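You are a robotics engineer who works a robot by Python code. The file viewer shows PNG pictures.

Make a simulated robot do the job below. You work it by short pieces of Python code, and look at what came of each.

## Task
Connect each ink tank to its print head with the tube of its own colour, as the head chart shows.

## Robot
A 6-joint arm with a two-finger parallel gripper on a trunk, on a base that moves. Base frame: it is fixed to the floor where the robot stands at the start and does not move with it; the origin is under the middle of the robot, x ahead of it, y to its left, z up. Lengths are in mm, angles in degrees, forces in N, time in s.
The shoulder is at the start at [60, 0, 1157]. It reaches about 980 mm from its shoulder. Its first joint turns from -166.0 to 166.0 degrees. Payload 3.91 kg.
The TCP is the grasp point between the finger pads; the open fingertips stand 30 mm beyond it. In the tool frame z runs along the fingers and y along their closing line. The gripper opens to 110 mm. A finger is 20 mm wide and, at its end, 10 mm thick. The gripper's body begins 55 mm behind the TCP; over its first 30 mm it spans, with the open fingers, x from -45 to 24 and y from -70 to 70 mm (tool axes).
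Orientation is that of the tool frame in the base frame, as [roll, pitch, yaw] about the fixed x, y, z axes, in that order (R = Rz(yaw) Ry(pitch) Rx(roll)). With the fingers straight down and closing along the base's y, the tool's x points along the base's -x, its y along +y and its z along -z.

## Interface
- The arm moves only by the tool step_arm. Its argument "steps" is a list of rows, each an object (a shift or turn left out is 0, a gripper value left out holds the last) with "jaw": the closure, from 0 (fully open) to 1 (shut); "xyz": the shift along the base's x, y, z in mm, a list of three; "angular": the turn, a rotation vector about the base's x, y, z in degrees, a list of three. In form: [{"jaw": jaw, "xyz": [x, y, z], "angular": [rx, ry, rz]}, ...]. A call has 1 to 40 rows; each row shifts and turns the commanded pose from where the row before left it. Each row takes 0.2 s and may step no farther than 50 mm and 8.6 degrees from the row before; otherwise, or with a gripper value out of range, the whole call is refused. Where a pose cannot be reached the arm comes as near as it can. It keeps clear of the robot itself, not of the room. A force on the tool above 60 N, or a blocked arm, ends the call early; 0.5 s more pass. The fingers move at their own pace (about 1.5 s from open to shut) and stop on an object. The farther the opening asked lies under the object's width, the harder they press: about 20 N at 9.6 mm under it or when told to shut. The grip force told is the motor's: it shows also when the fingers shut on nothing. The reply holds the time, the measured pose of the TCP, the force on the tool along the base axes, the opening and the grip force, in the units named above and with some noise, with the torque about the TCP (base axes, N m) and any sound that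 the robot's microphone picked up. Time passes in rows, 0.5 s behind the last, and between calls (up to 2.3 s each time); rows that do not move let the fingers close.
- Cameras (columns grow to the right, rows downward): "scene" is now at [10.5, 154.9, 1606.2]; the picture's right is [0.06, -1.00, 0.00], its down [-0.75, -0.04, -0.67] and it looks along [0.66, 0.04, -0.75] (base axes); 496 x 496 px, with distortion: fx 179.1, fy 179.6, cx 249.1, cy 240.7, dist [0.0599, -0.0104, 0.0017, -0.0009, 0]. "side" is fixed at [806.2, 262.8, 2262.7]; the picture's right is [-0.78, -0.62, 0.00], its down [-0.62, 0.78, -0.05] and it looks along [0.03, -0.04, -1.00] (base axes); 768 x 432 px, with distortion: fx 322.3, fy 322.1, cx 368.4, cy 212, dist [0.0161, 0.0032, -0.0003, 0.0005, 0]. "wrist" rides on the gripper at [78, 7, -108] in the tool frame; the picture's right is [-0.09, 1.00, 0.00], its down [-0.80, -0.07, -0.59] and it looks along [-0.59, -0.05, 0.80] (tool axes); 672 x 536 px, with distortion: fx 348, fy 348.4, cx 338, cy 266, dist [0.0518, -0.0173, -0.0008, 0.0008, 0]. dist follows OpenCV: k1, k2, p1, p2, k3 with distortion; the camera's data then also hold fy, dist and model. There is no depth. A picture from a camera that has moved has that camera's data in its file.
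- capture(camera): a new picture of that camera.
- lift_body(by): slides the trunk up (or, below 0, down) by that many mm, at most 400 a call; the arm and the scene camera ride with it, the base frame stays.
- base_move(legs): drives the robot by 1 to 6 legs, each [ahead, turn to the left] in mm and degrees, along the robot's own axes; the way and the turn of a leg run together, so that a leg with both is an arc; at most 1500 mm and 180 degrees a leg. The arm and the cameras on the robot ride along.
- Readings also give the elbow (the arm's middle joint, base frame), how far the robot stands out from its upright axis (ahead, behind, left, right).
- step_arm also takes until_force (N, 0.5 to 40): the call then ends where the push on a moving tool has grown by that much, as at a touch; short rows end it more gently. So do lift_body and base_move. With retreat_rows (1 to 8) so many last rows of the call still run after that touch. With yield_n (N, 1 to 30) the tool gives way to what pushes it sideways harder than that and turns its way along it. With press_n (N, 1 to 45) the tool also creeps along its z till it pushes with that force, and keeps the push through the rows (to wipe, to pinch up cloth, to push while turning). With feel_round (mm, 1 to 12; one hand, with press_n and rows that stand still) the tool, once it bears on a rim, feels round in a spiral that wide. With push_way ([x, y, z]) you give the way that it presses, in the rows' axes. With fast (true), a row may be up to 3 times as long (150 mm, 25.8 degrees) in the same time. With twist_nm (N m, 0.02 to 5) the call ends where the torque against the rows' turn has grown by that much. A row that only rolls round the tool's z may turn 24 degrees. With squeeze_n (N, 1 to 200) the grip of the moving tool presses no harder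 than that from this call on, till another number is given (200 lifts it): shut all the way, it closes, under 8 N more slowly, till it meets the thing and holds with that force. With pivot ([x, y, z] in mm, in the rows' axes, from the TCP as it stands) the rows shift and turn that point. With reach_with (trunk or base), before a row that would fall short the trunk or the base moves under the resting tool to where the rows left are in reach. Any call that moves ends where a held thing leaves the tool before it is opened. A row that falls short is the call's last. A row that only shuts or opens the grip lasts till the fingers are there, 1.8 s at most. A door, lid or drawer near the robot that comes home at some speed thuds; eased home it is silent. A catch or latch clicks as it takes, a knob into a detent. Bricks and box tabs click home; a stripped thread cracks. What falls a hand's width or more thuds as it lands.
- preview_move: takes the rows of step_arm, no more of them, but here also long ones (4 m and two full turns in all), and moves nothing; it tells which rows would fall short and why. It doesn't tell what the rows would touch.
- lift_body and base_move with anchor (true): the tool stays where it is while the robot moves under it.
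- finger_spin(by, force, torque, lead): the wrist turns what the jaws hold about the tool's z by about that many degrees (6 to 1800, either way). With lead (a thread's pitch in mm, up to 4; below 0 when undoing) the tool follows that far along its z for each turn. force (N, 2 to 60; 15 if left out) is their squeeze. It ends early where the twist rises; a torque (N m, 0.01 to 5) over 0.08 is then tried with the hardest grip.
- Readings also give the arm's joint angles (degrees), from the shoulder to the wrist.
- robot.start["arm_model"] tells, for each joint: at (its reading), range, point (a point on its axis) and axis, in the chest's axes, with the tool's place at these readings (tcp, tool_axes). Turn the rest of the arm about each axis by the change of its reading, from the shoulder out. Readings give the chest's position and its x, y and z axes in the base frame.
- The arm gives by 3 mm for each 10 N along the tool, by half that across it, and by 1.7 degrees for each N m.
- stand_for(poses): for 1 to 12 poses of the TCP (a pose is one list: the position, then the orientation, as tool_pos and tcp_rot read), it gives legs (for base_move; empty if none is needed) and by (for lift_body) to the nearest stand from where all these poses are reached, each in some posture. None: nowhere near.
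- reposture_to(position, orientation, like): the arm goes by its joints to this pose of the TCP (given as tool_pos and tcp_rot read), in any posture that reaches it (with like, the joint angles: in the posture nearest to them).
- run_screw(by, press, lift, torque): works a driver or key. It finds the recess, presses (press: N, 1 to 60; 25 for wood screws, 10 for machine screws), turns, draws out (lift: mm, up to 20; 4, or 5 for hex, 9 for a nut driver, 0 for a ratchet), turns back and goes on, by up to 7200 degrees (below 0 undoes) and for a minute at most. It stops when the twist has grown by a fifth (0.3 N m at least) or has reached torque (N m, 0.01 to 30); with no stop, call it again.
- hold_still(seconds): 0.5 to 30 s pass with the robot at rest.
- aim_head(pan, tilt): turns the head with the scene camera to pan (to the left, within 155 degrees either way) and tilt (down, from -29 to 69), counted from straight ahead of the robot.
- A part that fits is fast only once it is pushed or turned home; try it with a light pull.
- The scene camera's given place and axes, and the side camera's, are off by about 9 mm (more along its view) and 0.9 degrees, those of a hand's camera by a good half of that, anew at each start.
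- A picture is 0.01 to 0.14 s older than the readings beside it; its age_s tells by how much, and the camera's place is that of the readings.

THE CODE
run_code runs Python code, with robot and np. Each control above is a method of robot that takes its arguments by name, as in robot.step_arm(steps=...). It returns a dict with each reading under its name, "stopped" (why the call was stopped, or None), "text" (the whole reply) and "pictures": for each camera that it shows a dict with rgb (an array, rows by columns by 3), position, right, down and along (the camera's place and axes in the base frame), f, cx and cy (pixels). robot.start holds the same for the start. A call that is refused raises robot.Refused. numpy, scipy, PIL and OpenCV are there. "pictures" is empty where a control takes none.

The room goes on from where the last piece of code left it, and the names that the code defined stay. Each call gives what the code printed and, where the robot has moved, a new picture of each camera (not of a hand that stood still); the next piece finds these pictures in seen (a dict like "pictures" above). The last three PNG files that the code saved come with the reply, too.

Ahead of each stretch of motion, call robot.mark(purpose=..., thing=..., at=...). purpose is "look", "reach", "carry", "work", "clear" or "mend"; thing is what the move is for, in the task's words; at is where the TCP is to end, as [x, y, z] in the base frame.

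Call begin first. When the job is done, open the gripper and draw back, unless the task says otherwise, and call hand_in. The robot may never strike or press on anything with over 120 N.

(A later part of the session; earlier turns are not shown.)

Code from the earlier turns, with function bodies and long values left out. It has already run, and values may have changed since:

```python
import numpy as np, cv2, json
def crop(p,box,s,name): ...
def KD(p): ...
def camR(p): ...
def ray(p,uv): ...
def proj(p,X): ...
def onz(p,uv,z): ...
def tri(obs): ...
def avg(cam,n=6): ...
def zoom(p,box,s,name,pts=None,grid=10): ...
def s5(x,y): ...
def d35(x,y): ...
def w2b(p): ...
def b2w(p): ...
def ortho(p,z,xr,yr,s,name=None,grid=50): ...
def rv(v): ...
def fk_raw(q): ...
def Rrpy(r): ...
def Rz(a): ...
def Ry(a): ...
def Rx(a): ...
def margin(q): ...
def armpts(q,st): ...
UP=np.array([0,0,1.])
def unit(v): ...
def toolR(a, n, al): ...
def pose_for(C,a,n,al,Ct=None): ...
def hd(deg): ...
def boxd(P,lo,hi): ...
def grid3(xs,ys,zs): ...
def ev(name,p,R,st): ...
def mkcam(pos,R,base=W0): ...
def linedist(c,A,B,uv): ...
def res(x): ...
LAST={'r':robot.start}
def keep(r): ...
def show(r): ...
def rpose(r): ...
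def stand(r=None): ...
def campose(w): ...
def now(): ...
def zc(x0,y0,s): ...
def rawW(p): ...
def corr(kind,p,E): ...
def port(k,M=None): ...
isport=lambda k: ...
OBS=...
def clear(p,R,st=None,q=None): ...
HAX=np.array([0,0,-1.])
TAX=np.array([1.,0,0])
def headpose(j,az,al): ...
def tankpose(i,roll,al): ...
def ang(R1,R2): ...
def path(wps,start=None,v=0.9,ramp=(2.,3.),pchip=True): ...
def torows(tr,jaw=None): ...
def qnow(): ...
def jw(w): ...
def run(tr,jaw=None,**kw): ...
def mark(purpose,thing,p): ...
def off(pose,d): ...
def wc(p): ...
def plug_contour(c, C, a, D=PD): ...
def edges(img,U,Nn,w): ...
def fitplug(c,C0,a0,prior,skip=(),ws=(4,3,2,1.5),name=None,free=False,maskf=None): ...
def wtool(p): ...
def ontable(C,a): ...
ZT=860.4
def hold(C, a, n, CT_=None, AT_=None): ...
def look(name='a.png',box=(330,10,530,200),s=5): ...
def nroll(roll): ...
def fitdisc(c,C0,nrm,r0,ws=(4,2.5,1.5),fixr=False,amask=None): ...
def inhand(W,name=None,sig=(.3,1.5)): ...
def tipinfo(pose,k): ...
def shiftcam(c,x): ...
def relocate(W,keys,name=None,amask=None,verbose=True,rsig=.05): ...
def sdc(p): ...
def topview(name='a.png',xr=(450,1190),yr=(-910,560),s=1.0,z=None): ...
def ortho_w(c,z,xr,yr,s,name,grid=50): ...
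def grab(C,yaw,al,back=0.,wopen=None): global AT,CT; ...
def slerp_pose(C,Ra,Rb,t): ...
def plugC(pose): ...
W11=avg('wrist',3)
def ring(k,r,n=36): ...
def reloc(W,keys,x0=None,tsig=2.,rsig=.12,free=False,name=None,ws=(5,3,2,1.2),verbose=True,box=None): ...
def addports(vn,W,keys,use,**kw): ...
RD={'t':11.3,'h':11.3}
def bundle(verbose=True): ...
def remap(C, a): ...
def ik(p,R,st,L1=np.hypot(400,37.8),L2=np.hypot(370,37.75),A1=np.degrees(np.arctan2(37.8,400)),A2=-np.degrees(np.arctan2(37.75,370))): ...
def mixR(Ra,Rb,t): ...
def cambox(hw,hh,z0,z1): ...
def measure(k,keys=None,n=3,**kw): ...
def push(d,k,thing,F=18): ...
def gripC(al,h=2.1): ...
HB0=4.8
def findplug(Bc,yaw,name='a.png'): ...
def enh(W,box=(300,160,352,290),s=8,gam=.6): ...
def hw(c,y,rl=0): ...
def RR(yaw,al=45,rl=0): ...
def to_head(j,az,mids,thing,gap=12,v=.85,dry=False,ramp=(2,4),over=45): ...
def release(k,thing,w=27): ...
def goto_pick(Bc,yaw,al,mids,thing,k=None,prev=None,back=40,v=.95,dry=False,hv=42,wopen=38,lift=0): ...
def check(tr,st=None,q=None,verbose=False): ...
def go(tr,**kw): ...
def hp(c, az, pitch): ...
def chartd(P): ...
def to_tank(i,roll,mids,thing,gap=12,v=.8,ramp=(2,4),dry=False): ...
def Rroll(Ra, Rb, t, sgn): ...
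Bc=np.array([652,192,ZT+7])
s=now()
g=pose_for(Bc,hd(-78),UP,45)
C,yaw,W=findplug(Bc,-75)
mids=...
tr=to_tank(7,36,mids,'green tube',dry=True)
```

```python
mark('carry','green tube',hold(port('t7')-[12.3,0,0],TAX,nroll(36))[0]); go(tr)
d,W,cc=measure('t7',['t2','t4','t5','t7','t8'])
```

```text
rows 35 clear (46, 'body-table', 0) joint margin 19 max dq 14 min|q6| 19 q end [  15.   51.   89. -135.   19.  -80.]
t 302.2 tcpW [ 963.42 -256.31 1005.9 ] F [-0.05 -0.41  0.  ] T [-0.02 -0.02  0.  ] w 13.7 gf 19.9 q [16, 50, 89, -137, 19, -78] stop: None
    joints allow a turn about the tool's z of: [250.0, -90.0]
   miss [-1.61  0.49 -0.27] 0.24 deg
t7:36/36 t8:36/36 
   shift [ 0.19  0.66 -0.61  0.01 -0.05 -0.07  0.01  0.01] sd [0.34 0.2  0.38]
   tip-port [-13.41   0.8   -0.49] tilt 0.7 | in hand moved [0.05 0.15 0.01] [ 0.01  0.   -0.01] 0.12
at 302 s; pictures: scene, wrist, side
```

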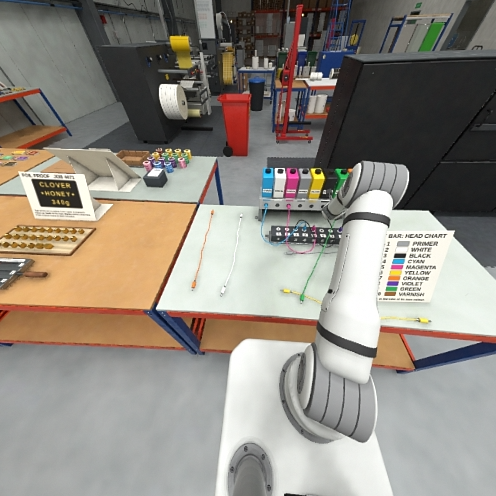

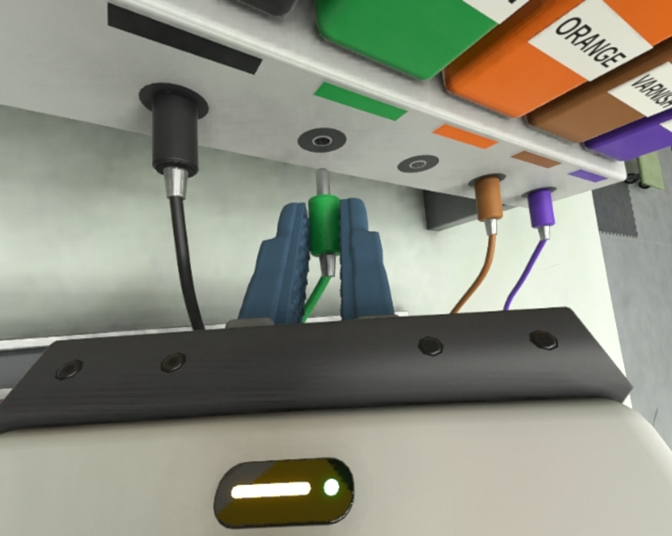

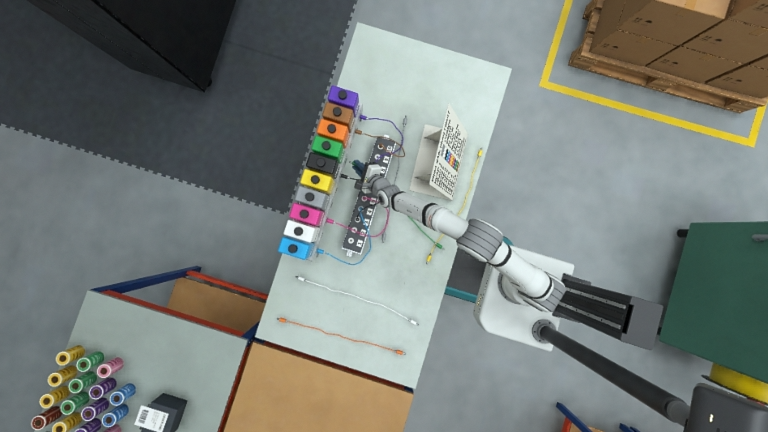

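```python
r=push(d,'t7','green tube'); d2,W,cc=measure('t7',['t8'])
p=topview('a.png',xr=(430,1050),yr=(-560,200),s=1.5)
sc=avg('scene',4); zoom(sc,(260,215,350,320),9,'b.png')
```

```text
t 306.3 tcpW [ 992.97 -256.68 1007.  ] F [ 3.07 -2.04  0.1 ] T [-0.04 -0.04 -0.07] w 13.7 gf 19.8 q [15, 53, 83, -128, 17, -87] stop: None
    mean force: [4.32, -0.64, -0.01]
    joints allow a turn about the tool's z of: [260.0, -80.0]
    a touch in row 13; it went on from row 17
    heard: snap
t8:36/36 
   shift [ 0.45 -0.04  0.53 -0.01 -0.03 -0.01 -0.    0.  ] sd [0.48 0.77 0.73]
   tip-port [15.7  -0.19  0.2 ] tilt 0.8 | in hand moved [0.68 0.87 0.65] [ 0.03  0.01 -0.03] 0.32
at 306 s; pictures: scene, wrist, side, a.png, b.png
```

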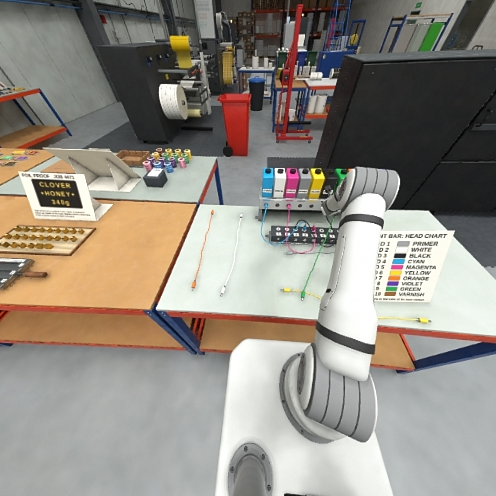

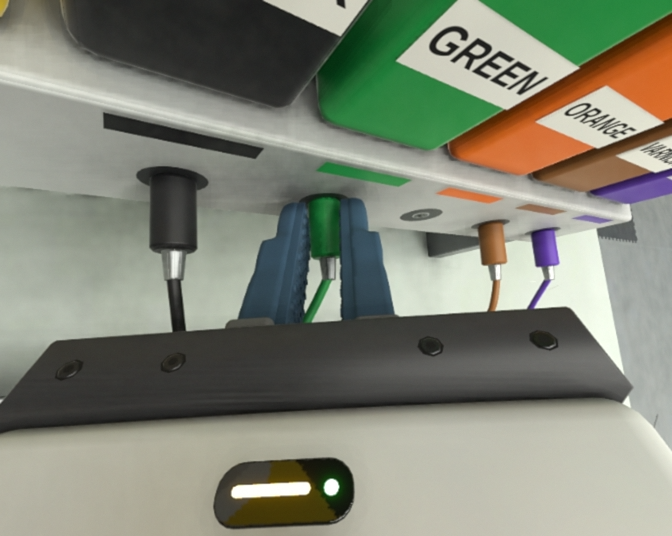

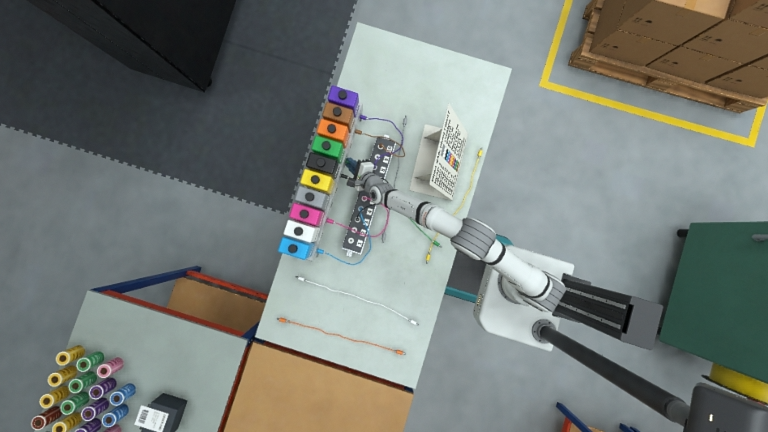

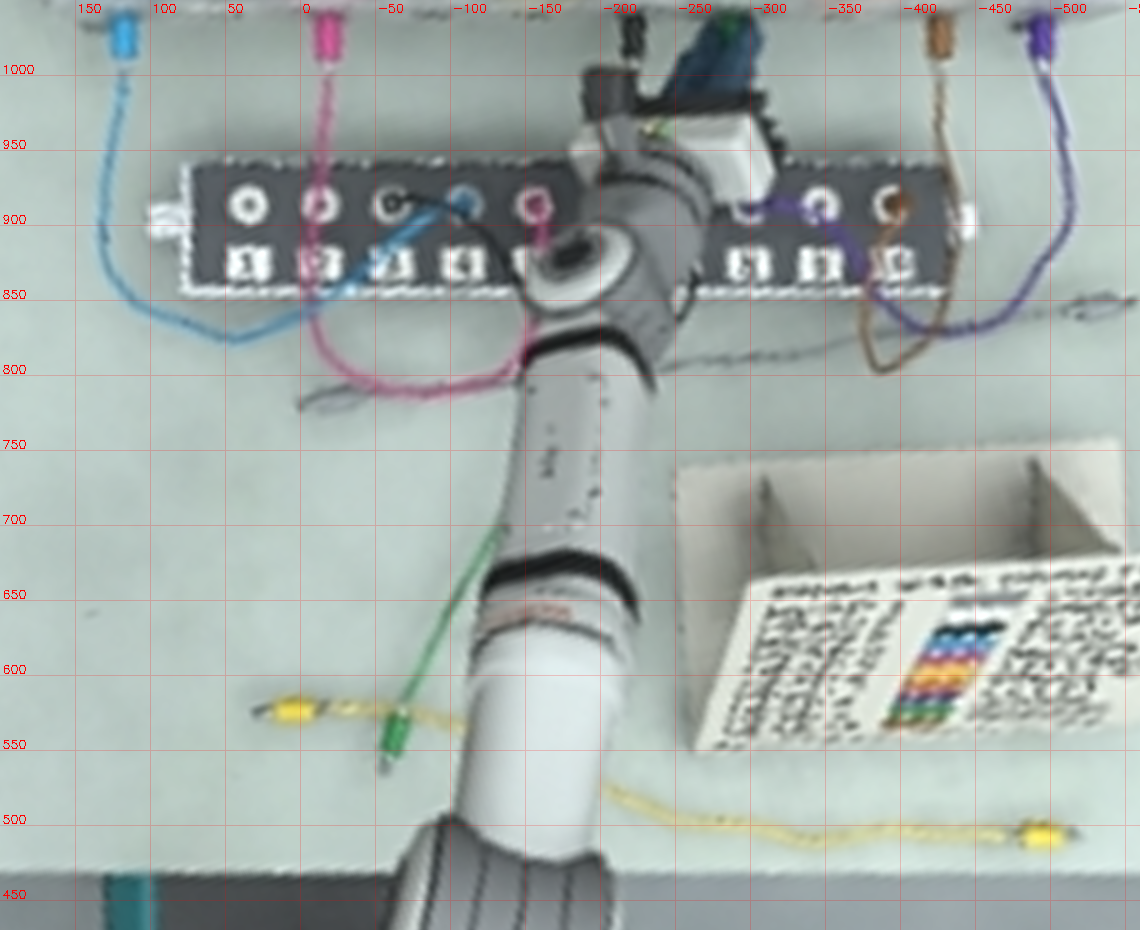

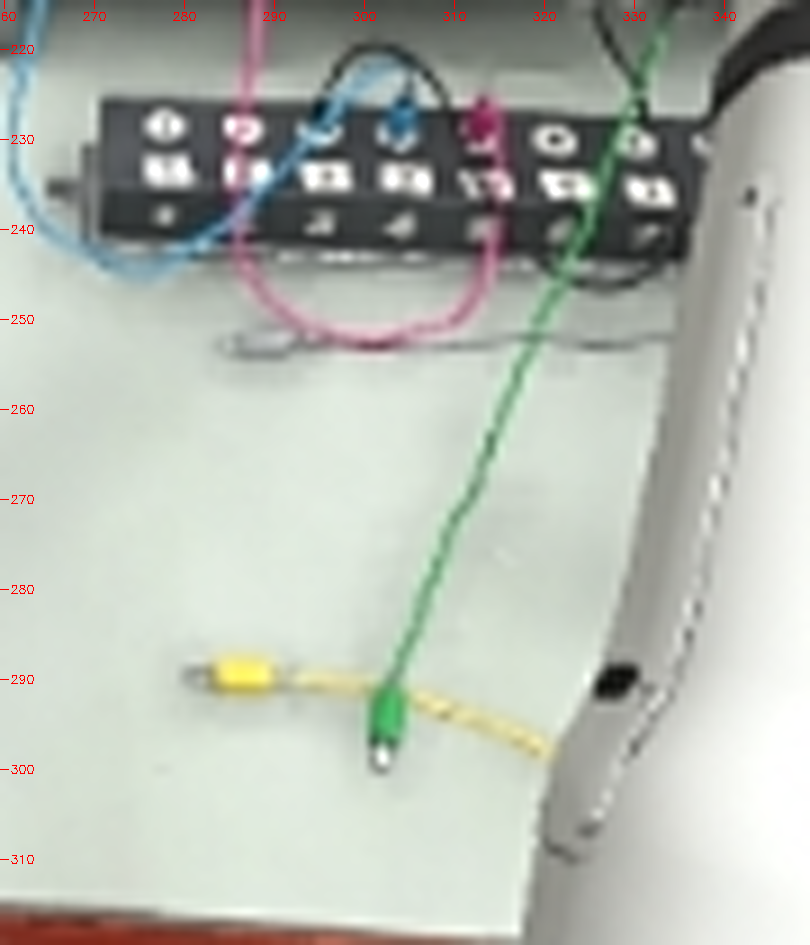

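```python
Bc=np.array([560,-63,ZT+7]); 
for al in (45,):
  for yw in (166,155,145):
    ev('grasp %d'%yw,*pose_for(Bc,hd(yw),UP,al),stand())
for az in (100,110,120,130,135,140):
    ev('h9 %d'%az,*headpose(9,az,45),stand())
print(qnow())
```

```text
grasp 166 [([11, 51, 110, 3, 63, 1], 37)] (37, 'body-table')
grasp 155 [([15, 51, 111, 9, 62, 4], 36)] (37, 'body-table')
grasp 145 [([18, 51, 112, 14, 61, 6], 35)] (37, 'body-table')
h9 100 [([14, 61, 73, -64, 46, 113], 57), ([14, 61, 73, 116, -46, -67], 48)] (33, 'fing-bar')
h9 110 [([15, 57, 80, -73, 37, 114], 58), ([15, 57, 80, 107, -37, -66], 57)] (33, 'fing-bar')
h9 120 [([17, 55, 86, -84, 29, 117], 55), ([17, 55, 86, 96, -29, -63], 61)] (33, 'fing-bar')
h9 130 [([19, 53, 90, -99, 22, 123], 49), ([19, 53, 90, 81, -22, -57], 57)] (33, 'fing-bar')
h9 135 [([21, 53, 91, -109, 18, 128], 44), ([21, 53, 91, 71, -18, -52], 56)] (28, 'fore-chart')
h9 140 [([22, 52, 93, -121, 15, 136], 36), ([22, 52, 93, 59, -15, -44], 54)] (16, 'fore-chart')
[  15.    53.4   82.7 -127.6   16.7  -87.4]
at 306 s; pictures: none, as the robot has not moved
```

```python
s=now(); g=pose_for(Bc,hd(166),UP,45)
mids=[([880,-205,1070],Rroll(s[1],g[1],.2,1)),([760,-135,1075],Rroll(s[1],g[1],.52,1)),([640,-85,1000],Rroll(s[1],g[1],.87,1))]
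tr=goto_pick(Bc,166,45,mids,'green tube','t7','green tube',back=40,dry=True); check(tr,verbose=True)
```

```text
rows 31 clear (39, 'fing-rack', 0) joint margin 33 max dq 18 min|q6| 16 q end [ 11.  46. 111.   3.  68.   2.]
grasp [([11, 51, 110, 3, 63, 1], 37)] (37, 'body-table')
0 [ 985. -249. 1014.] [  15.   52.   85. -128.   17.  -86.] (39, 'fing-rack')
1 [ 959. -235. 1033.] [  14.   47.   92. -131.   19.  -83.] (65, 'fing-rack')
2 [ 930. -224. 1050.] [  13.   42.   97. -119.   18.  -86.] (91, 'fing-rack')
3 [ 916. -219. 1058.] [  13.   39.   98. -103.   16.  -95.] (102, 'wrist-chart')
4 [ 905. -215. 1064.] [  13.   38.   98.  -85.   16. -105.] (94, 'body-chart')
5 [ 896. -212. 1067.] [  13.   37.   98.  -68.   17. -115.] (84, 'body-chart')
6 [ 885. -207. 1069.] [  13.   36.   98.  -53.   18. -122.] (77, 'body-chart')
7 [ 874. -202. 1070.] [  13.   35.   98.  -43.   21. -125.] (73, 'body-chart')
8 [ 862. -196. 1071.] [  13.   34.   99.  -34.   24. -125.] (74, 'body-chart')
9 [ 849. -189. 1072.] [  13.   33.   99.  -28.   27. -123.] (78, 'body-chart')
10 [ 836. -181. 1073.] [  12.   32.  100.  -24.   30. -120.] (77, 'body-chart')
11 [ 822. -172. 1074.] [  12.   31.  100.  -21.   33. -115.] (70, 'body-chart')
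12 [ 808. -163. 1074.] [  11.   30.  101.  -18.   37. -109.] (66, 'body-chart')
13 [ 793. -154. 1075.] [  11.   29.  101.  -17.   41. -102.] (71, 'body-chart')
14 [ 779. -145. 1075.] [ 10.  29. 102. -15.  44. -96.] (83, 'body-chart')
15 [ 765. -137. 1075.] [ 10.  29. 102. -14.  48. -89.] (81, 'cam-chart')
16 [ 751. -131. 1074.] [ 10.  28. 102. -12.  52. -83.] (80, 'cam-chart')
17 [ 739. -125. 1072.] [  9.  29. 102. -11.  55. -76.] (80, 'cam-chart')
18 [ 726. -119. 1067.] [  9.  29. 103.  -9.  58. -69.] (78, 'cam-chart')
19 [ 715. -114. 1061.] [  9.  30. 103.  -8.  60. -63.] (80, 'cam-chart')
20 [ 703. -109. 1053.] [ 10.  31. 103.  -6.  62. -56.] (86, 'cam-chart')
21 [ 691. -104. 1044.] [ 10.  32. 104.  -5.  64. -49.] (95, 'body-chart')
22 [ 679.  -99. 1033.] [ 10.  33. 105.  -4.  65. -43.] (89, 'body-chart')
23 [ 666.  -94. 1023.] [ 10.  34. 106.  -3.  66. -36.] (84, 'body-chart')
24 [ 653.  -89. 1011.] [ 10.  36. 107.  -2.  67. -29.] (82, 'body-chart')
25 [639. -85. 999.] [ 10.  37. 108.  -1.  68. -22.] (84, 'body-chart')
26 [624. -80. 984.] [ 10.  39. 109.   0.  69. -15.] (87, 'body-chart')
27 [609. -76. 965.] [ 10.  42. 110.   1.  69.  -8.] (93, 'body-chart')
28 [595. -72. 947.] [ 11.  44. 110.   2.  68.  -3.] (94, 'body-table')
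29 [587. -70. 936.] [ 11.  46. 111.   3.  68.   0.] (83, 'body-table')
30 [584. -69. 933.] [ 11.  46. 111.   3.  68.   2.] (79, 'body-table')
rows 31 clear (39, 'fing-rack', 0) joint margin 33 max dq 18 min|q6| 16 q end [ 11.  46. 111.   3.  68.   2.]
at 306 s; pictures: none, as the robot has not moved
```

```python
goto_pick(Bc,166,45,mids,'green tube','t7','green tube',back=40); C,yaw,W=findplug(Bc,166)
```

```text
rows 31 clear (39, 'fing-rack', 0) joint margin 33 max dq 18 min|q6| 16 q end [ 11.  46. 111.   3.  68.   2.]
grasp [([11, 51, 110, 3, 63, 1], 37)] (37, 'body-table')
t 313.7 tcpW [580.16 -69.84 930.7 ] F [-0.24 -0.34 -0.1 ] T [-0.03 -0.01  0.03] w 37.3 gf 0.0 q [11, 46, 111, 3, 68, 2] stop: None
    joints allow a turn about the tool's z of: [170.0, -170.0]
   miss [-2.34 -0.37 -0.92] 0.60 deg
plug [559.77 -62.81 867.41] yaw 163.9 err 0.16 48
at 314 s; pictures: scene, wrist, side, a.png
```

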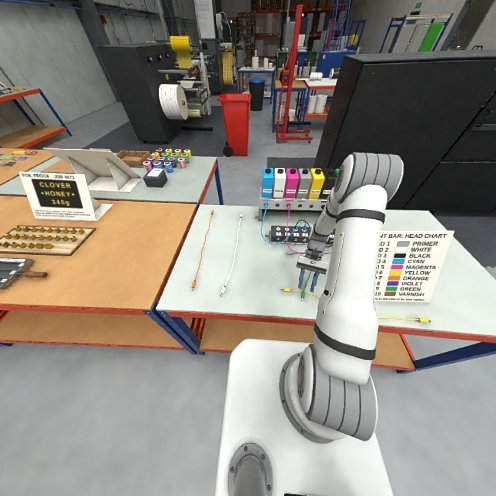

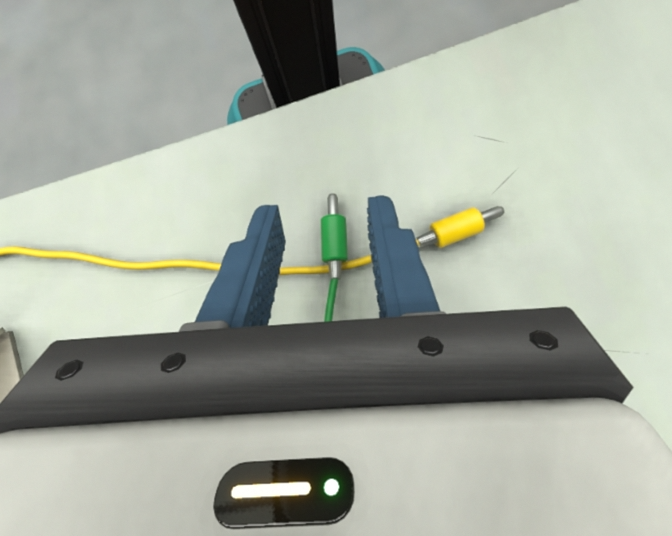

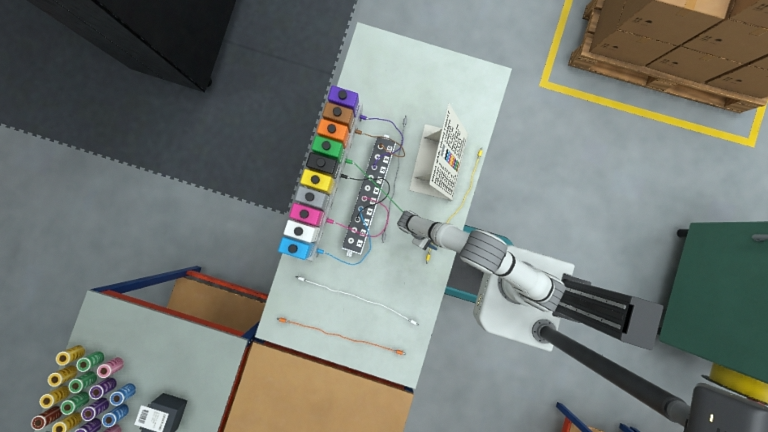

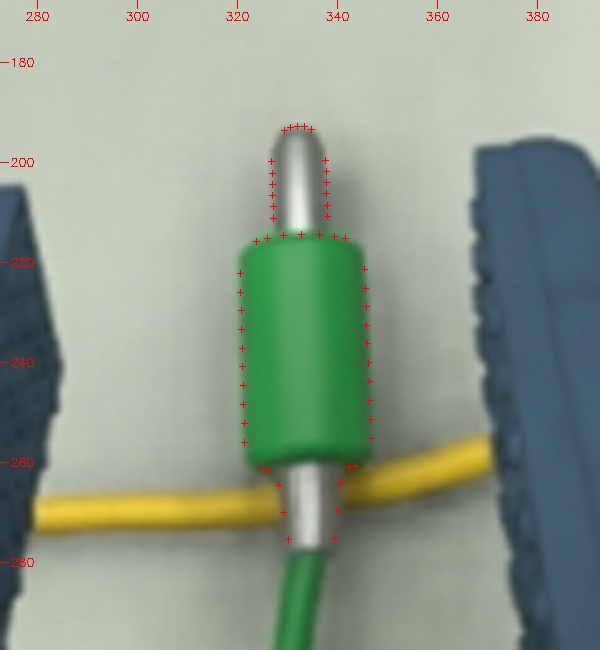

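```python
c=wc(W); a=hd(yaw); l=np.cross(UP,a)
for uv in [(280,270.5),(300,270),(325,269),(345,265),(358,262),(370,258.3)]:
    P=onz(c,uv,ZT+2.3); print(uv,'along %.1f lat %.1f'%((P-C)@a,(P-C)@l))
```

```text
(280, 270.5) along -16.3 lat 32.1
(300, 270) along -16.5 lat 20.4
(325, 269) along -16.5 lat 5.8
(345, 265) along -14.7 lat -5.8
(358, 262) along -13.3 lat -13.3
(370, 258.3) along -11.4 lat -20.3
at 314 s; pictures: none, as the robot has not moved
```

```python
W=grab(C,yaw,45,back=-0.5,wopen=25)
```

```text
t 318.3 tcpW [577.66 -70.48 889.9 ] F [-1.4   0.54  0.3 ] T [ 0.01 -0.    0.03] w 13.6 gf 19.9 q [12, 52, 110, 4, 62, 1] stop: None
    joints allow a turn about the tool's z of: [170.0, -170.0]
    a touch in row 16; it went on from row 17
corner z 861.9 CT [-2.07  0.02 31.09] AT [ 0.71 -0.    0.7 ] e 0.39 9 front gap 4.5
at 319 s; pictures: scene, wrist, side, a.png
```

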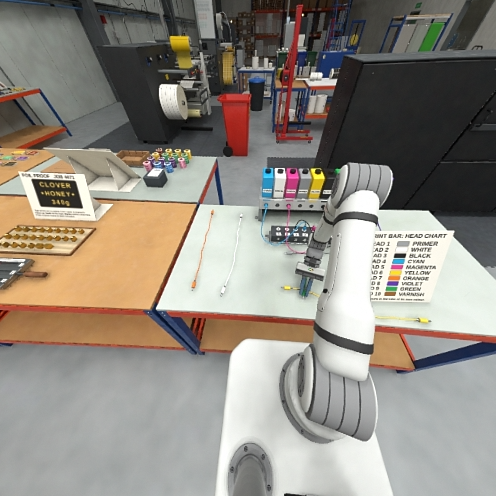

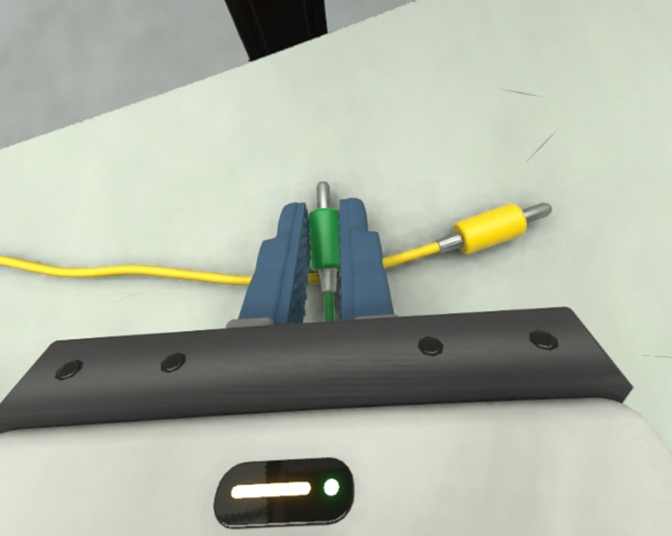

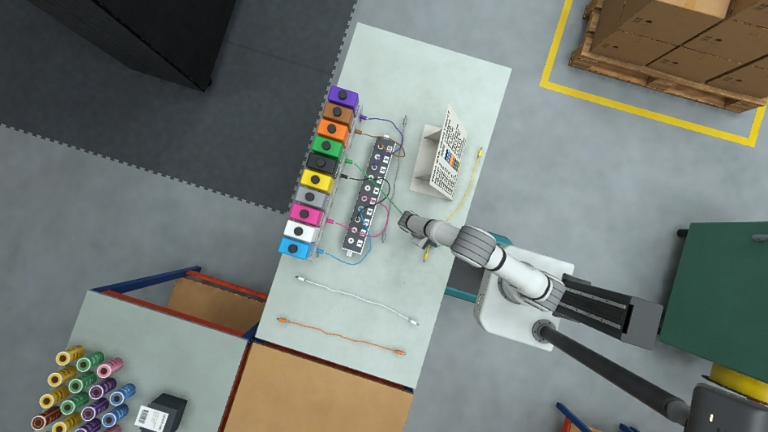

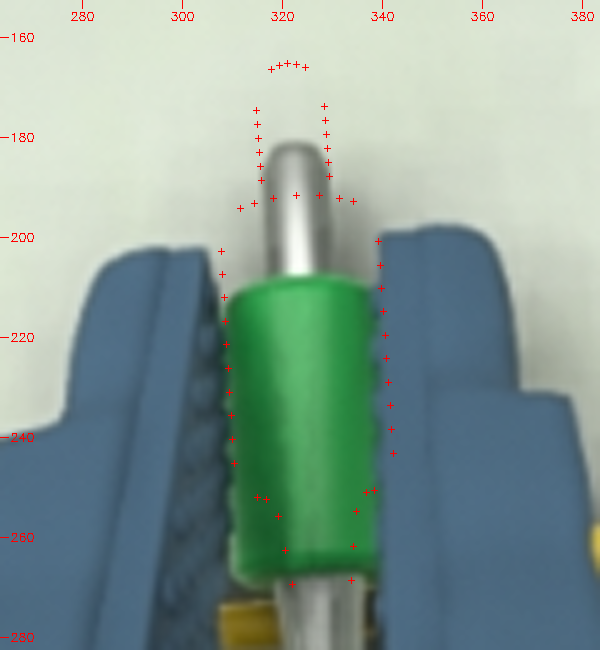

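```python
al=45
p,R=campose(W); c=wtool(W); nt=UP@R; at=unit(np.cross([0,1,0],nt)); at*=np.sign(at[2])
C0=gripC(al)-at*6.5; h0=np.array([-10,0,30.])@nt+HB0-0.8
C0=C0+nt*(h0-C0@nt)
Cn,an,D,e,k=fitplug(c,C0,at,lambda C,a:[(C@nt-h0)/.1,(a@nt)/.002,a[1]/.03],skip=('side','barb','back'),ws=(6,4,2.5,1.5),name='a.png')
print(Cn,an,e,k,'front gap',(Cn+an*12.3-np.array([10,0,30]))@an, 'plug now',p+R@Cn, 'was',C)
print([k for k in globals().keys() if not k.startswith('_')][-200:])
```

```text
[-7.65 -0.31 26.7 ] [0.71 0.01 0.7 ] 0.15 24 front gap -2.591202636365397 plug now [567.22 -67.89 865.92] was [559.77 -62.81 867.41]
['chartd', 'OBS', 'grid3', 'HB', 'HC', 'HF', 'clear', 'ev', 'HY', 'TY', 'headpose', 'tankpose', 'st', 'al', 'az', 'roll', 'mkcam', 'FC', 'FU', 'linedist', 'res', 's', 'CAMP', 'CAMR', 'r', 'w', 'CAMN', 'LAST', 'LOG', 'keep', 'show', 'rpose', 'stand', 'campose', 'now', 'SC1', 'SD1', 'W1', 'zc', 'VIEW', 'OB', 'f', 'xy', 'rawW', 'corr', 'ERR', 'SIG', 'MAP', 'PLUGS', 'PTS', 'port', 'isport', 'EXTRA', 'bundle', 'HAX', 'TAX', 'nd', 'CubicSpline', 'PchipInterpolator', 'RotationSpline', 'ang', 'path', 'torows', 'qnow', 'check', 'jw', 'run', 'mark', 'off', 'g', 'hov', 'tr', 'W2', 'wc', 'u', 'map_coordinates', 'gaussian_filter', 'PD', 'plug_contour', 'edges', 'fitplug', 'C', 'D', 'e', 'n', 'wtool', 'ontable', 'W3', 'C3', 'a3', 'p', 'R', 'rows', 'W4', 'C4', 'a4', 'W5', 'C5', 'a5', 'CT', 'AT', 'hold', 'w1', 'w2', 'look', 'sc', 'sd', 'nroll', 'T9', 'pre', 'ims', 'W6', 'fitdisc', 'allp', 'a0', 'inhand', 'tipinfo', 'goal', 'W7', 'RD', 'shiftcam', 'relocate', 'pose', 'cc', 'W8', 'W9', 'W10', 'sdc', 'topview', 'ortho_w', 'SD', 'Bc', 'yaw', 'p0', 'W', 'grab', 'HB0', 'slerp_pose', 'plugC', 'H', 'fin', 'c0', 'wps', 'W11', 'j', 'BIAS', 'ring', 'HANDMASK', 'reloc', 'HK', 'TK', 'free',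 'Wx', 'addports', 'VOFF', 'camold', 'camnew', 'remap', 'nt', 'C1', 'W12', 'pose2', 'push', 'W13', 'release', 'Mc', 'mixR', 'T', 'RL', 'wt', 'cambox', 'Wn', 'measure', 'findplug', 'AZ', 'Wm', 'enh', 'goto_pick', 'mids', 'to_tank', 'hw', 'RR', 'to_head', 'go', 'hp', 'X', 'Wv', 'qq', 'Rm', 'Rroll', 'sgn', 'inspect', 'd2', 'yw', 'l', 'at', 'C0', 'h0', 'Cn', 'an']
at 319 s; pictures: a.png
```

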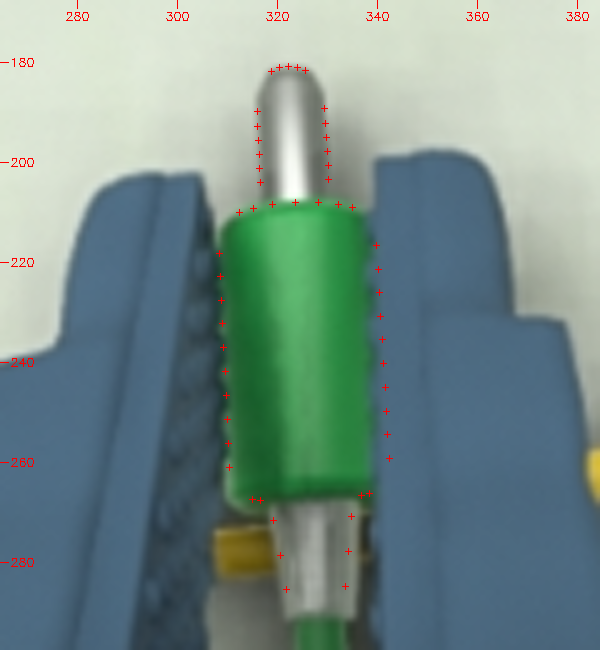

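```python
CT,AT=Cn,an
print(RD)
for nm in ['W11','W12','W13','Wm','Wn','Wx']:
    w=globals()[nm]; p,R=campose(w); print(nm,p.round(),R[:,2].round(2))
zoom(W11,(150,60,520,300),3,'a.png')
print([ (k, getattr(f,'__defaults__',None), [c.cell_contents for c in (f.__closure__ or [])]) for k,f in OBS.items()])
```

```text
{'t': 11.3, 'h': 11.3}
W11 [ 912. -409.  991.] [ 0.03  0.87 -0.5 ]
W12 [ 910. -406.  965.] [ 0.03  0.87 -0.5 ]
W13 [ 911. -406.  944.] [ 0.03  0.87 -0.5 ]
Wm [ 905. -176.  970.] [ 0.21  0.64 -0.74]
Wn [ 616. -170. 1467.] [ 0.02 -0.55 -0.84]
Wx [ 991. -388. 1012.] [ 0.7  -0.12 -0.7 ]
[('rack', None, []), ('bar', None, []), ('chart', None, []), ('table', None, [])]
at 319 s; pictures: a.png
```

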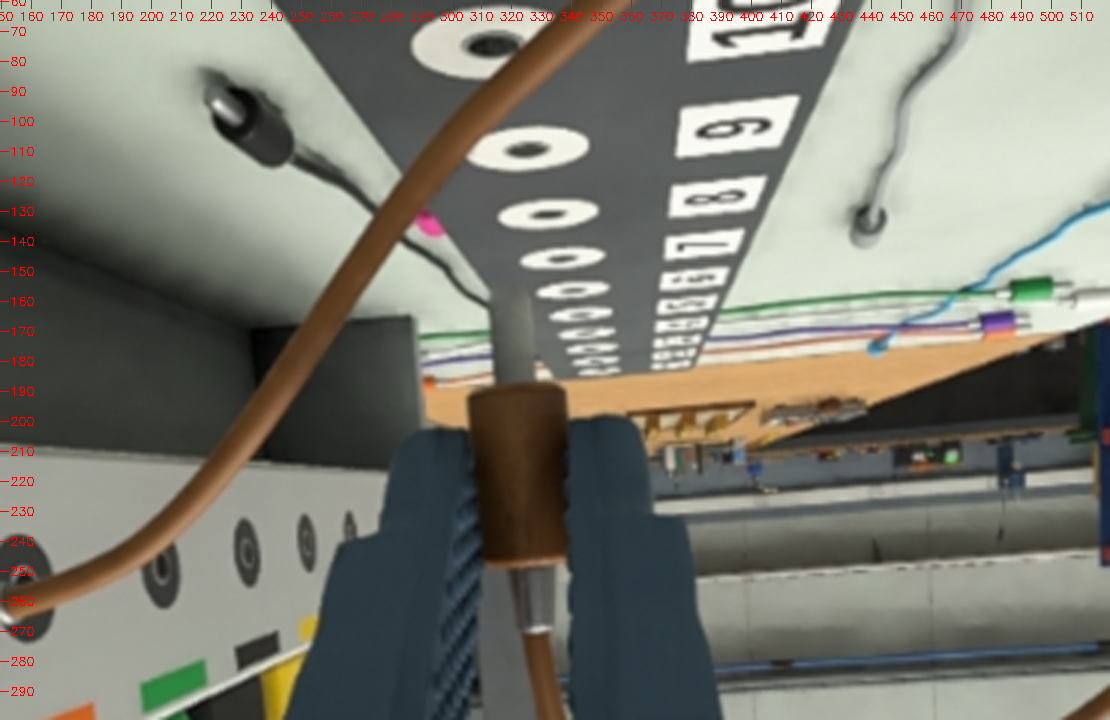

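```python
s=now(); a=s[1]@AT; a=unit(np.r_[a[:2],0]); mark('mend','green tube',s[0]-a*6.5)
r=keep(robot.step_arm(steps=[{'jaw':jw(22)},{'xyz':w2b(-a*3.5).tolist()},{'xyz':w2b(-a*3.).tolist()}])); show(r)
W=avg('wrist',3)
def fithand(W,al,sh=(0,-3,-6,3,-9),dz=0):
    p,R=campose(W); c=wtool(W); nt=UP@R; at=unit(np.cross([0,1,0],nt)); at*=np.sign(at[2]); best=None
    h0=np.array([-10,0,30.])@nt+HB0+dz
    def f(x,name=None):
        C0=gripC(al)+at*x; C0=C0+nt*(h0-C0@nt)
        return fitplug(c,C0,at,lambda C,a:[(C@nt-h0)/.1,(a@nt)/.002,a[1]/.03],skip=('side','barb','back'),ws=(6,4,2.5,1.5),name=name)
    rs=[]
    for x in sh:
        try: o=f(x); rs.append((-o[4],o[3],x))
        except Exception as ex: pass
    x=min(rs)[2]; Cn,an,D,e,k=f(x,'a.png')
    print('corner z %.1f'%(p+R@[-10,0,30])[2],'CT',Cn,'AT',an,'e',e,k,'front gap %.1f'%((Cn+an*12.3-np.array([10,0,30]))@an)); return Cn,an
fithand(W,45,dz=-0.5)
```

```text
t 319.9 tcpW [585.57 -71.92 888.1 ] F [1.35 0.44 0.4 ] T [-0.02  0.03  0.02] w 22.5 gf 0.1 q [12, 52, 109, 4, 63, 2] stop: None
    joints allow a turn about the tool's z of: [170.0, -170.0]
corner z 859.9 CT [-2.59  0.9  31.28] AT [0.71 0.03 0.7 ] e 0.33 20 front gap 4.3
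at 320 s; pictures: scene, wrist, side, a.png
```

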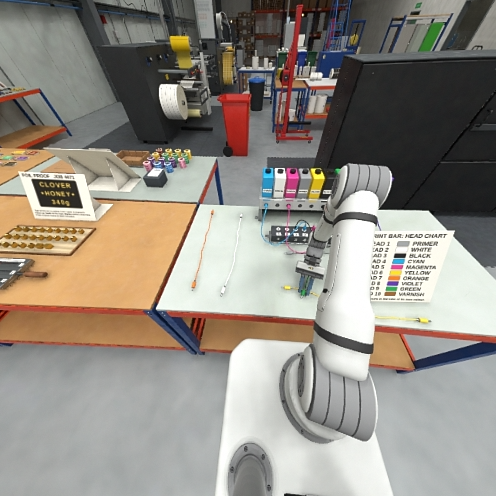

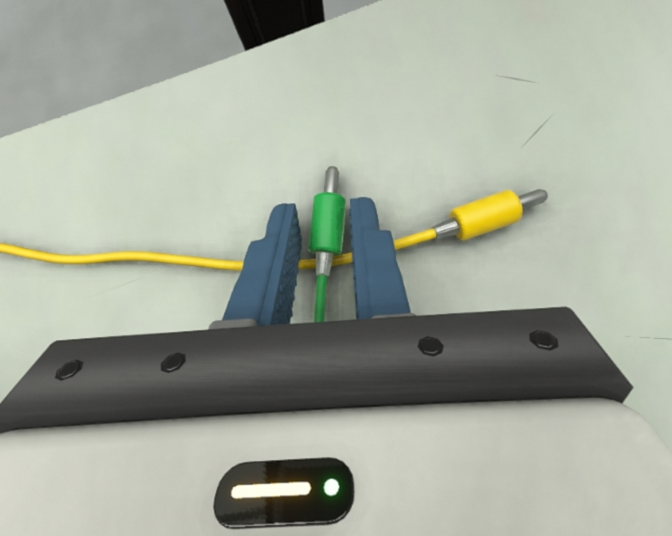

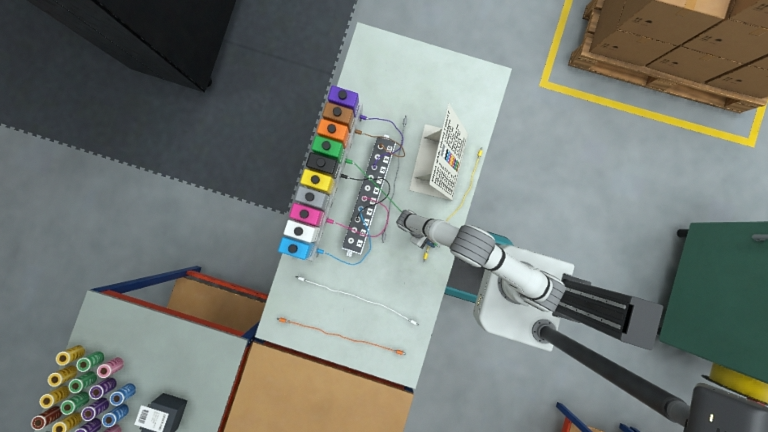

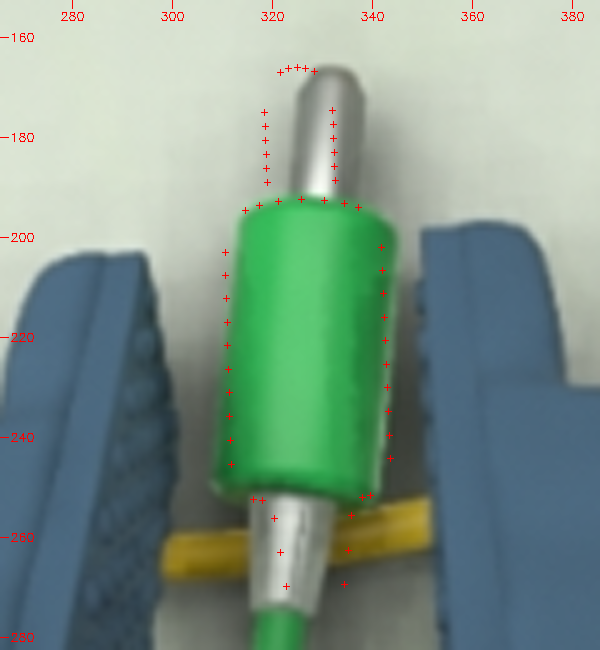

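```python
r=keep(robot.step_arm(steps=[{'jaw':1.0}])); show(r)
W=avg('wrist',3); CT,AT=fithand(W,45,dz=-0.5)
H=port('h9')
wps=[hp([588,-77,925],162,4),hp([675,-128,1025],151,33),hp([790,-225,1075],138,64),hp([892,-318,1055],131,86),hp(H+[11,-4,85],130,90),hp(H+[0,0,39],130,90)]
tr=path(wps,v=.8,ramp=(2,4)); check(tr,verbose=True)
```

```text
t 321.1 tcpW [585.88 -71.94 888.  ] F [ 0.11  0.28 -1.1 ] T [-0.03  0.01  0.  ] w 13.3 gf 20.0 q [12, 52, 109, 4, 63, 2] stop: None
    mean force: [-0.1, -0.05, -0.01]
    joints allow a turn about the tool's z of: [170.0, -170.0]
corner z 859.8 CT [-2.33 -0.16 31.52] AT [0.71 0.01 0.7 ] e 0.19 24 front gap 4.6
0 [589. -72. 898.] [ 12.  51. 109.   4.  64.   2.] (45, 'body-table')
1 [597. -77. 925.] [ 12.  47. 109.   4.  66.   2.] (75, 'body-table')
2 [611. -86. 961.] [ 13.  42. 109.   4.  68.   3.] (69, 'wrist-chart')
3 [627. -96. 993.] [ 14.  37. 109.   4.  67.   4.] (62, 'body-chart')
4 [ 642. -105. 1017.] [ 15.  33. 110.   4.  64.   6.] (48, 'body-chart')
5 [ 657. -115. 1035.] [ 16.  30. 110.   4.  61.   8.] (37, 'body-chart')
6 [ 672. -125. 1051.] [ 16.  27. 110.   4.  57.  10.] (31, 'body-chart')
7 [ 688. -137. 1064.] [ 17.  25. 110.   3.  53.  13.] (26, 'body-chart')
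8 [ 707. -152. 1077.] [ 17.  24. 109.   1.  49.  16.] (16, 'body-chart')
9 [ 728. -170. 1089.] [ 18.  23. 108.  -2.  45.  20.] (25, 'body-chart')
10 [ 749. -189. 1099.] [ 18.  24. 106.  -6.  41.  25.] (26, 'body-chart')
11 [ 772. -209. 1104.] [ 18.  25. 104. -11.  36.  32.] (23, 'body-chart')
12 [ 795. -229. 1103.] [ 18.  26. 103. -19.  31.  40.] (22, 'body-chart')
13 [ 821. -253. 1099.] [ 19.  29. 100. -30.  27.  52.] (38, 'body-chart')
14 [ 850. -278. 1090.] [ 19.  33.  97. -45.  24.  67.] (53, 'body-chart')
15 [ 878. -302. 1077.] [ 19.  38.  93. -61.  23.  83.] (67, 'body-chart')
16 [ 900. -317. 1048.] [ 19.  44.  89. -73.  22.  95.] (75, 'wrist-chart')
17 [ 908. -322. 1015.] [ 19.  48.  88. -81.  22. 104.] (67, 'wrist-chart')
18 [ 904. -321.  991.] [ 19.  49.  89. -88.  22. 111.] (58, 'fore-chart')
19 [ 899. -319.  978.] [ 19.  50.  90. -93.  22. 116.] (51, 'fore-chart')
20 [ 897. -318.  973.] [ 19.  50.  90. -94.  22. 118.] (49, 'fore-chart')
rows 21 clear (16, 'body-chart', 8) joint margin 37 max dq 17 min|q6| 22 q end [ 19.  50.  90. -94.  22. 118.]
at 322 s; pictures: scene, wrist, side, a.png
```

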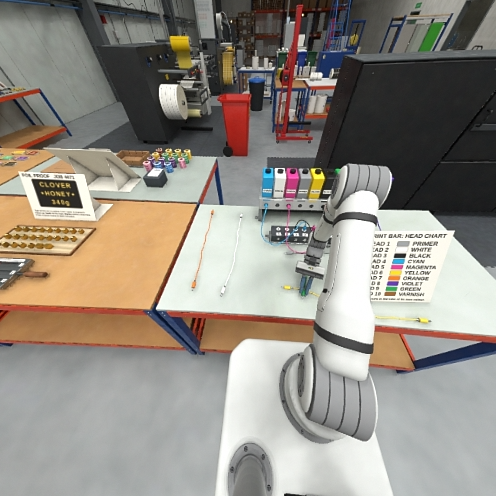

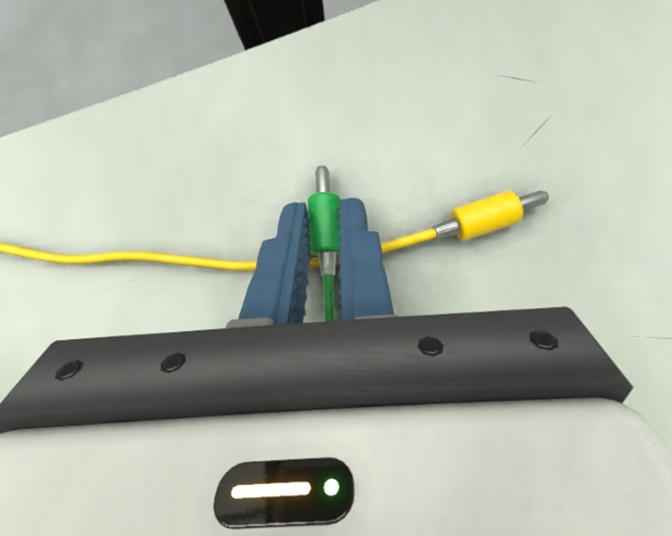

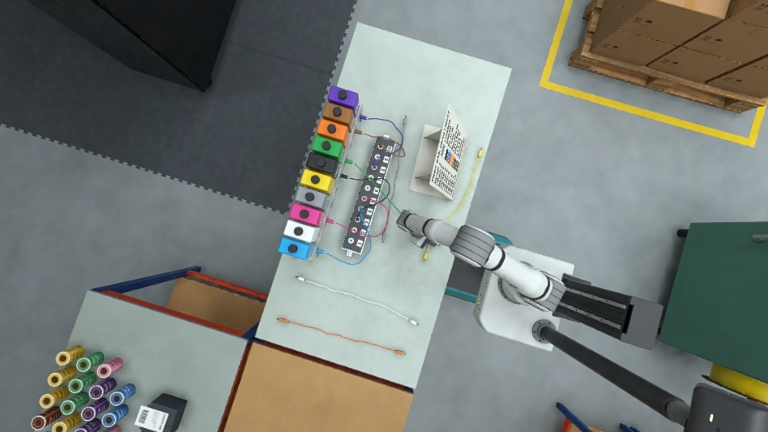

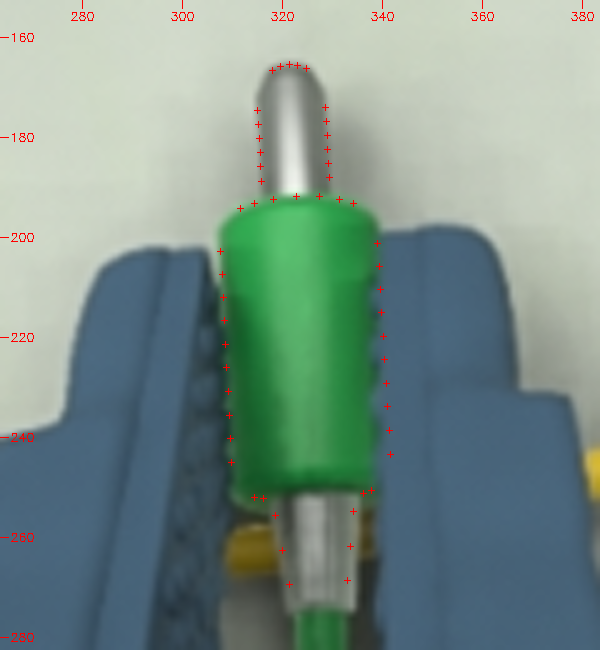

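```python
wps=[hp([590,-74,925],162,4),hp([685,-95,1015],151,31),hp([815,-180,1070],138,62),hp([900,-305,1055],131,85),hp(H+[11,-4,85],130,90),hp(H+[0,0,39],130,90)]
tr=path(wps,v=.8,ramp=(2,4)); check(tr,verbose=True)
print([round(float(np.linalg.norm(plugC(t)-t[1]@AT*24-np.array([988,-268,988])))) for t in tr])
```

```text
0 [589. -72. 898.] [ 12.  51. 109.   4.  64.   2.] (45, 'body-table')
1 [598. -76. 925.] [ 12.  47. 109.   4.  66.   2.] (75, 'body-table')
2 [613. -81. 961.] [ 13.  42. 109.   4.  68.   3.] (74, 'wrist-chart')
3 [633. -85. 991.] [ 13.  38. 109.   5.  67.   5.] (74, 'body-chart')
4 [ 651.  -89. 1013.] [ 13.  34. 109.   5.  64.   8.] (67, 'body-chart')
5 [ 669.  -92. 1030.] [ 13.  31. 109.   5.  61.  10.] (62, 'body-chart')
6 [ 687.  -97. 1045.] [ 13.  29. 109.   5.  57.  13.] (60, 'body-chart')
7 [ 707. -104. 1058.] [ 13.  27. 108.   4.  53.  17.] (60, 'body-chart')
8 [ 731. -116. 1073.] [ 13.  26. 106.   1.  50.  21.] (58, 'body-chart')
9 [ 756. -132. 1086.] [ 13.  26. 104.  -2.  46.  26.] (62, 'body-chart')
10 [ 781. -150. 1096.] [ 13.  26. 102.  -7.  43.  32.] (63, 'body-chart')
11 [ 804. -170. 1099.] [ 13.  27. 100. -13.  38.  38.] (63, 'body-chart')
12 [ 826. -194. 1098.] [ 14.  29.  99. -21.  34.  47.] (60, 'body-chart')
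13 [ 848. -226. 1094.] [ 15.  32.  97. -31.  30.  56.] (64, 'body-chart')
14 [ 868. -259. 1087.] [ 17.  35.  94. -43.  26.  67.] (70, 'body-chart')
15 [ 887. -291. 1076.] [ 18.  39.  92. -58.  24.  81.] (77, 'body-chart')
16 [ 902. -314. 1048.] [ 19.  44.  89. -71.  23.  93.] (79, 'wrist-chart')
17 [ 908. -322. 1016.] [ 19.  48.  88. -81.  22. 104.] (67, 'wrist-chart')
18 [ 903. -321.  992.] [ 19.  49.  89. -88.  22. 111.] (58, 'fore-chart')
19 [ 899. -319.  978.] [ 19.  50.  90. -93.  22. 116.] (51, 'fore-chart')
20 [ 897. -318.  973.] [ 19.  50.  90. -94.  22. 118.] (49, 'fore-chart')
rows 21 clear (45, 'body-table', 0) joint margin 38 max dq 15 min|q6| 22 q end [ 19.  50.  90. -94.  22. 118.]
[461, 455, 439, 416, 391, 371, 352, 333, 312, 289, 263, 238, 213, 188, 163, 144, 130, 114, 102, 100, 102, 103]
at 322 s; pictures: none, as the robot has not moved
```

```python
mark('carry','green tube',hold(H+[0,0,12.3],HAX,hd(130))[0]); go(tr)
d,W,cc=measure('h9',['h1','h2','h6','h7','h9'])
```

```text
rows 21 clear (45, 'body-table', 0) joint margin 38 max dq 15 min|q6| 22 q end [ 19.  50.  90. -94.  22. 118.]
t 326.3 tcpW [ 894.59 -319.68  975.4 ] F [-1.68 -2.14  4.2 ] T [ 0.07 -0.03  0.01] w 13.3 gf 19.8 q [20, 50, 91, -95, 22, 118] stop: None
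    joints allow a turn about the tool's z of: [50.0, -290.0]
   miss [-1.76 -0.1   2.23] 0.12 deg
h9:36/36 
   shift [ 1.08  0.61 -1.62  0.05  0.02  0.01  0.    0.  ] sd [0.46 0.55 0.49]
   tip-port [-0.53  0.64 12.5 ] tilt 0.3 | in hand moved [-0.11  0.26 -0.05] [-0.03 -0.02  0.03] 0.22
at 326 s; pictures: scene, wrist, side
```

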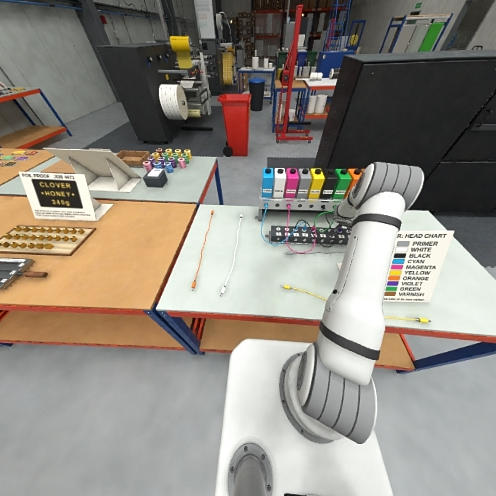

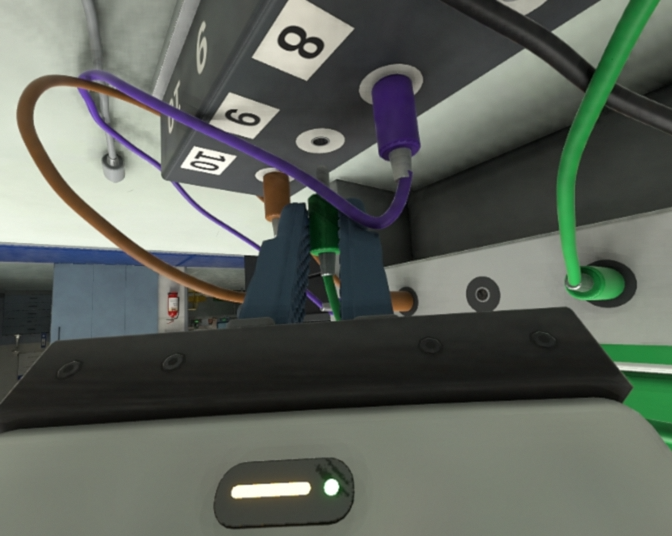

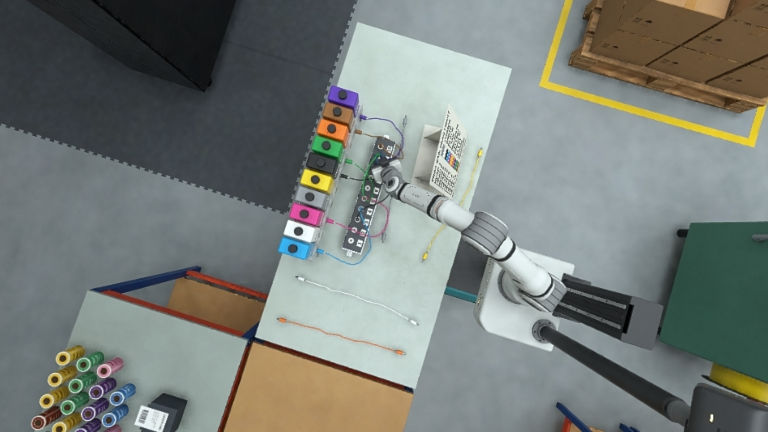

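```python
W2=avg('wrist',6)
im=dict(W2); im['rgb']=np.clip(255*(np.asarray(W2['rgb'],float)/255)**0.6,0,255)
zoom(im,(230,90,440,290),5,'a.png')
p=avg('side',4); zoom(p,(330,120,420,210),10,'b.png')
print(LAST['r']['force'],LAST['r'].get('torque'))
```

```text
Traceback (most recent call last):
  File "code112", line 3, in <module>
    zoom(im,(230,90,440,290),5,'a.png')
    ~~~~^^^^^^^^^^^^^^^^^^^^^^^^^^^^^^^
  File "code2", line 47, in zoom
    Image.fromarray(im).save(name)
    ~~~~~~~~~~~~~~~^^^^
TypeError: Cannot handle this data type: (1, 1, 3), <f8
at 326 s; pictures: none, as the robot has not moved
```

```python
im['rgb']=im['rgb'].astype(np.uint8)
zoom(im,(230,90,440,290),5,'a.png')
p=avg('side',4); zoom(p,(330,120,420,210),10,'b.png')
print(LAST['r']['force'],LAST['r'].get('torque'))
```

```text
[-0.8, -2.6, 4.2] None
at 326 s; pictures: a.png, b.png
```

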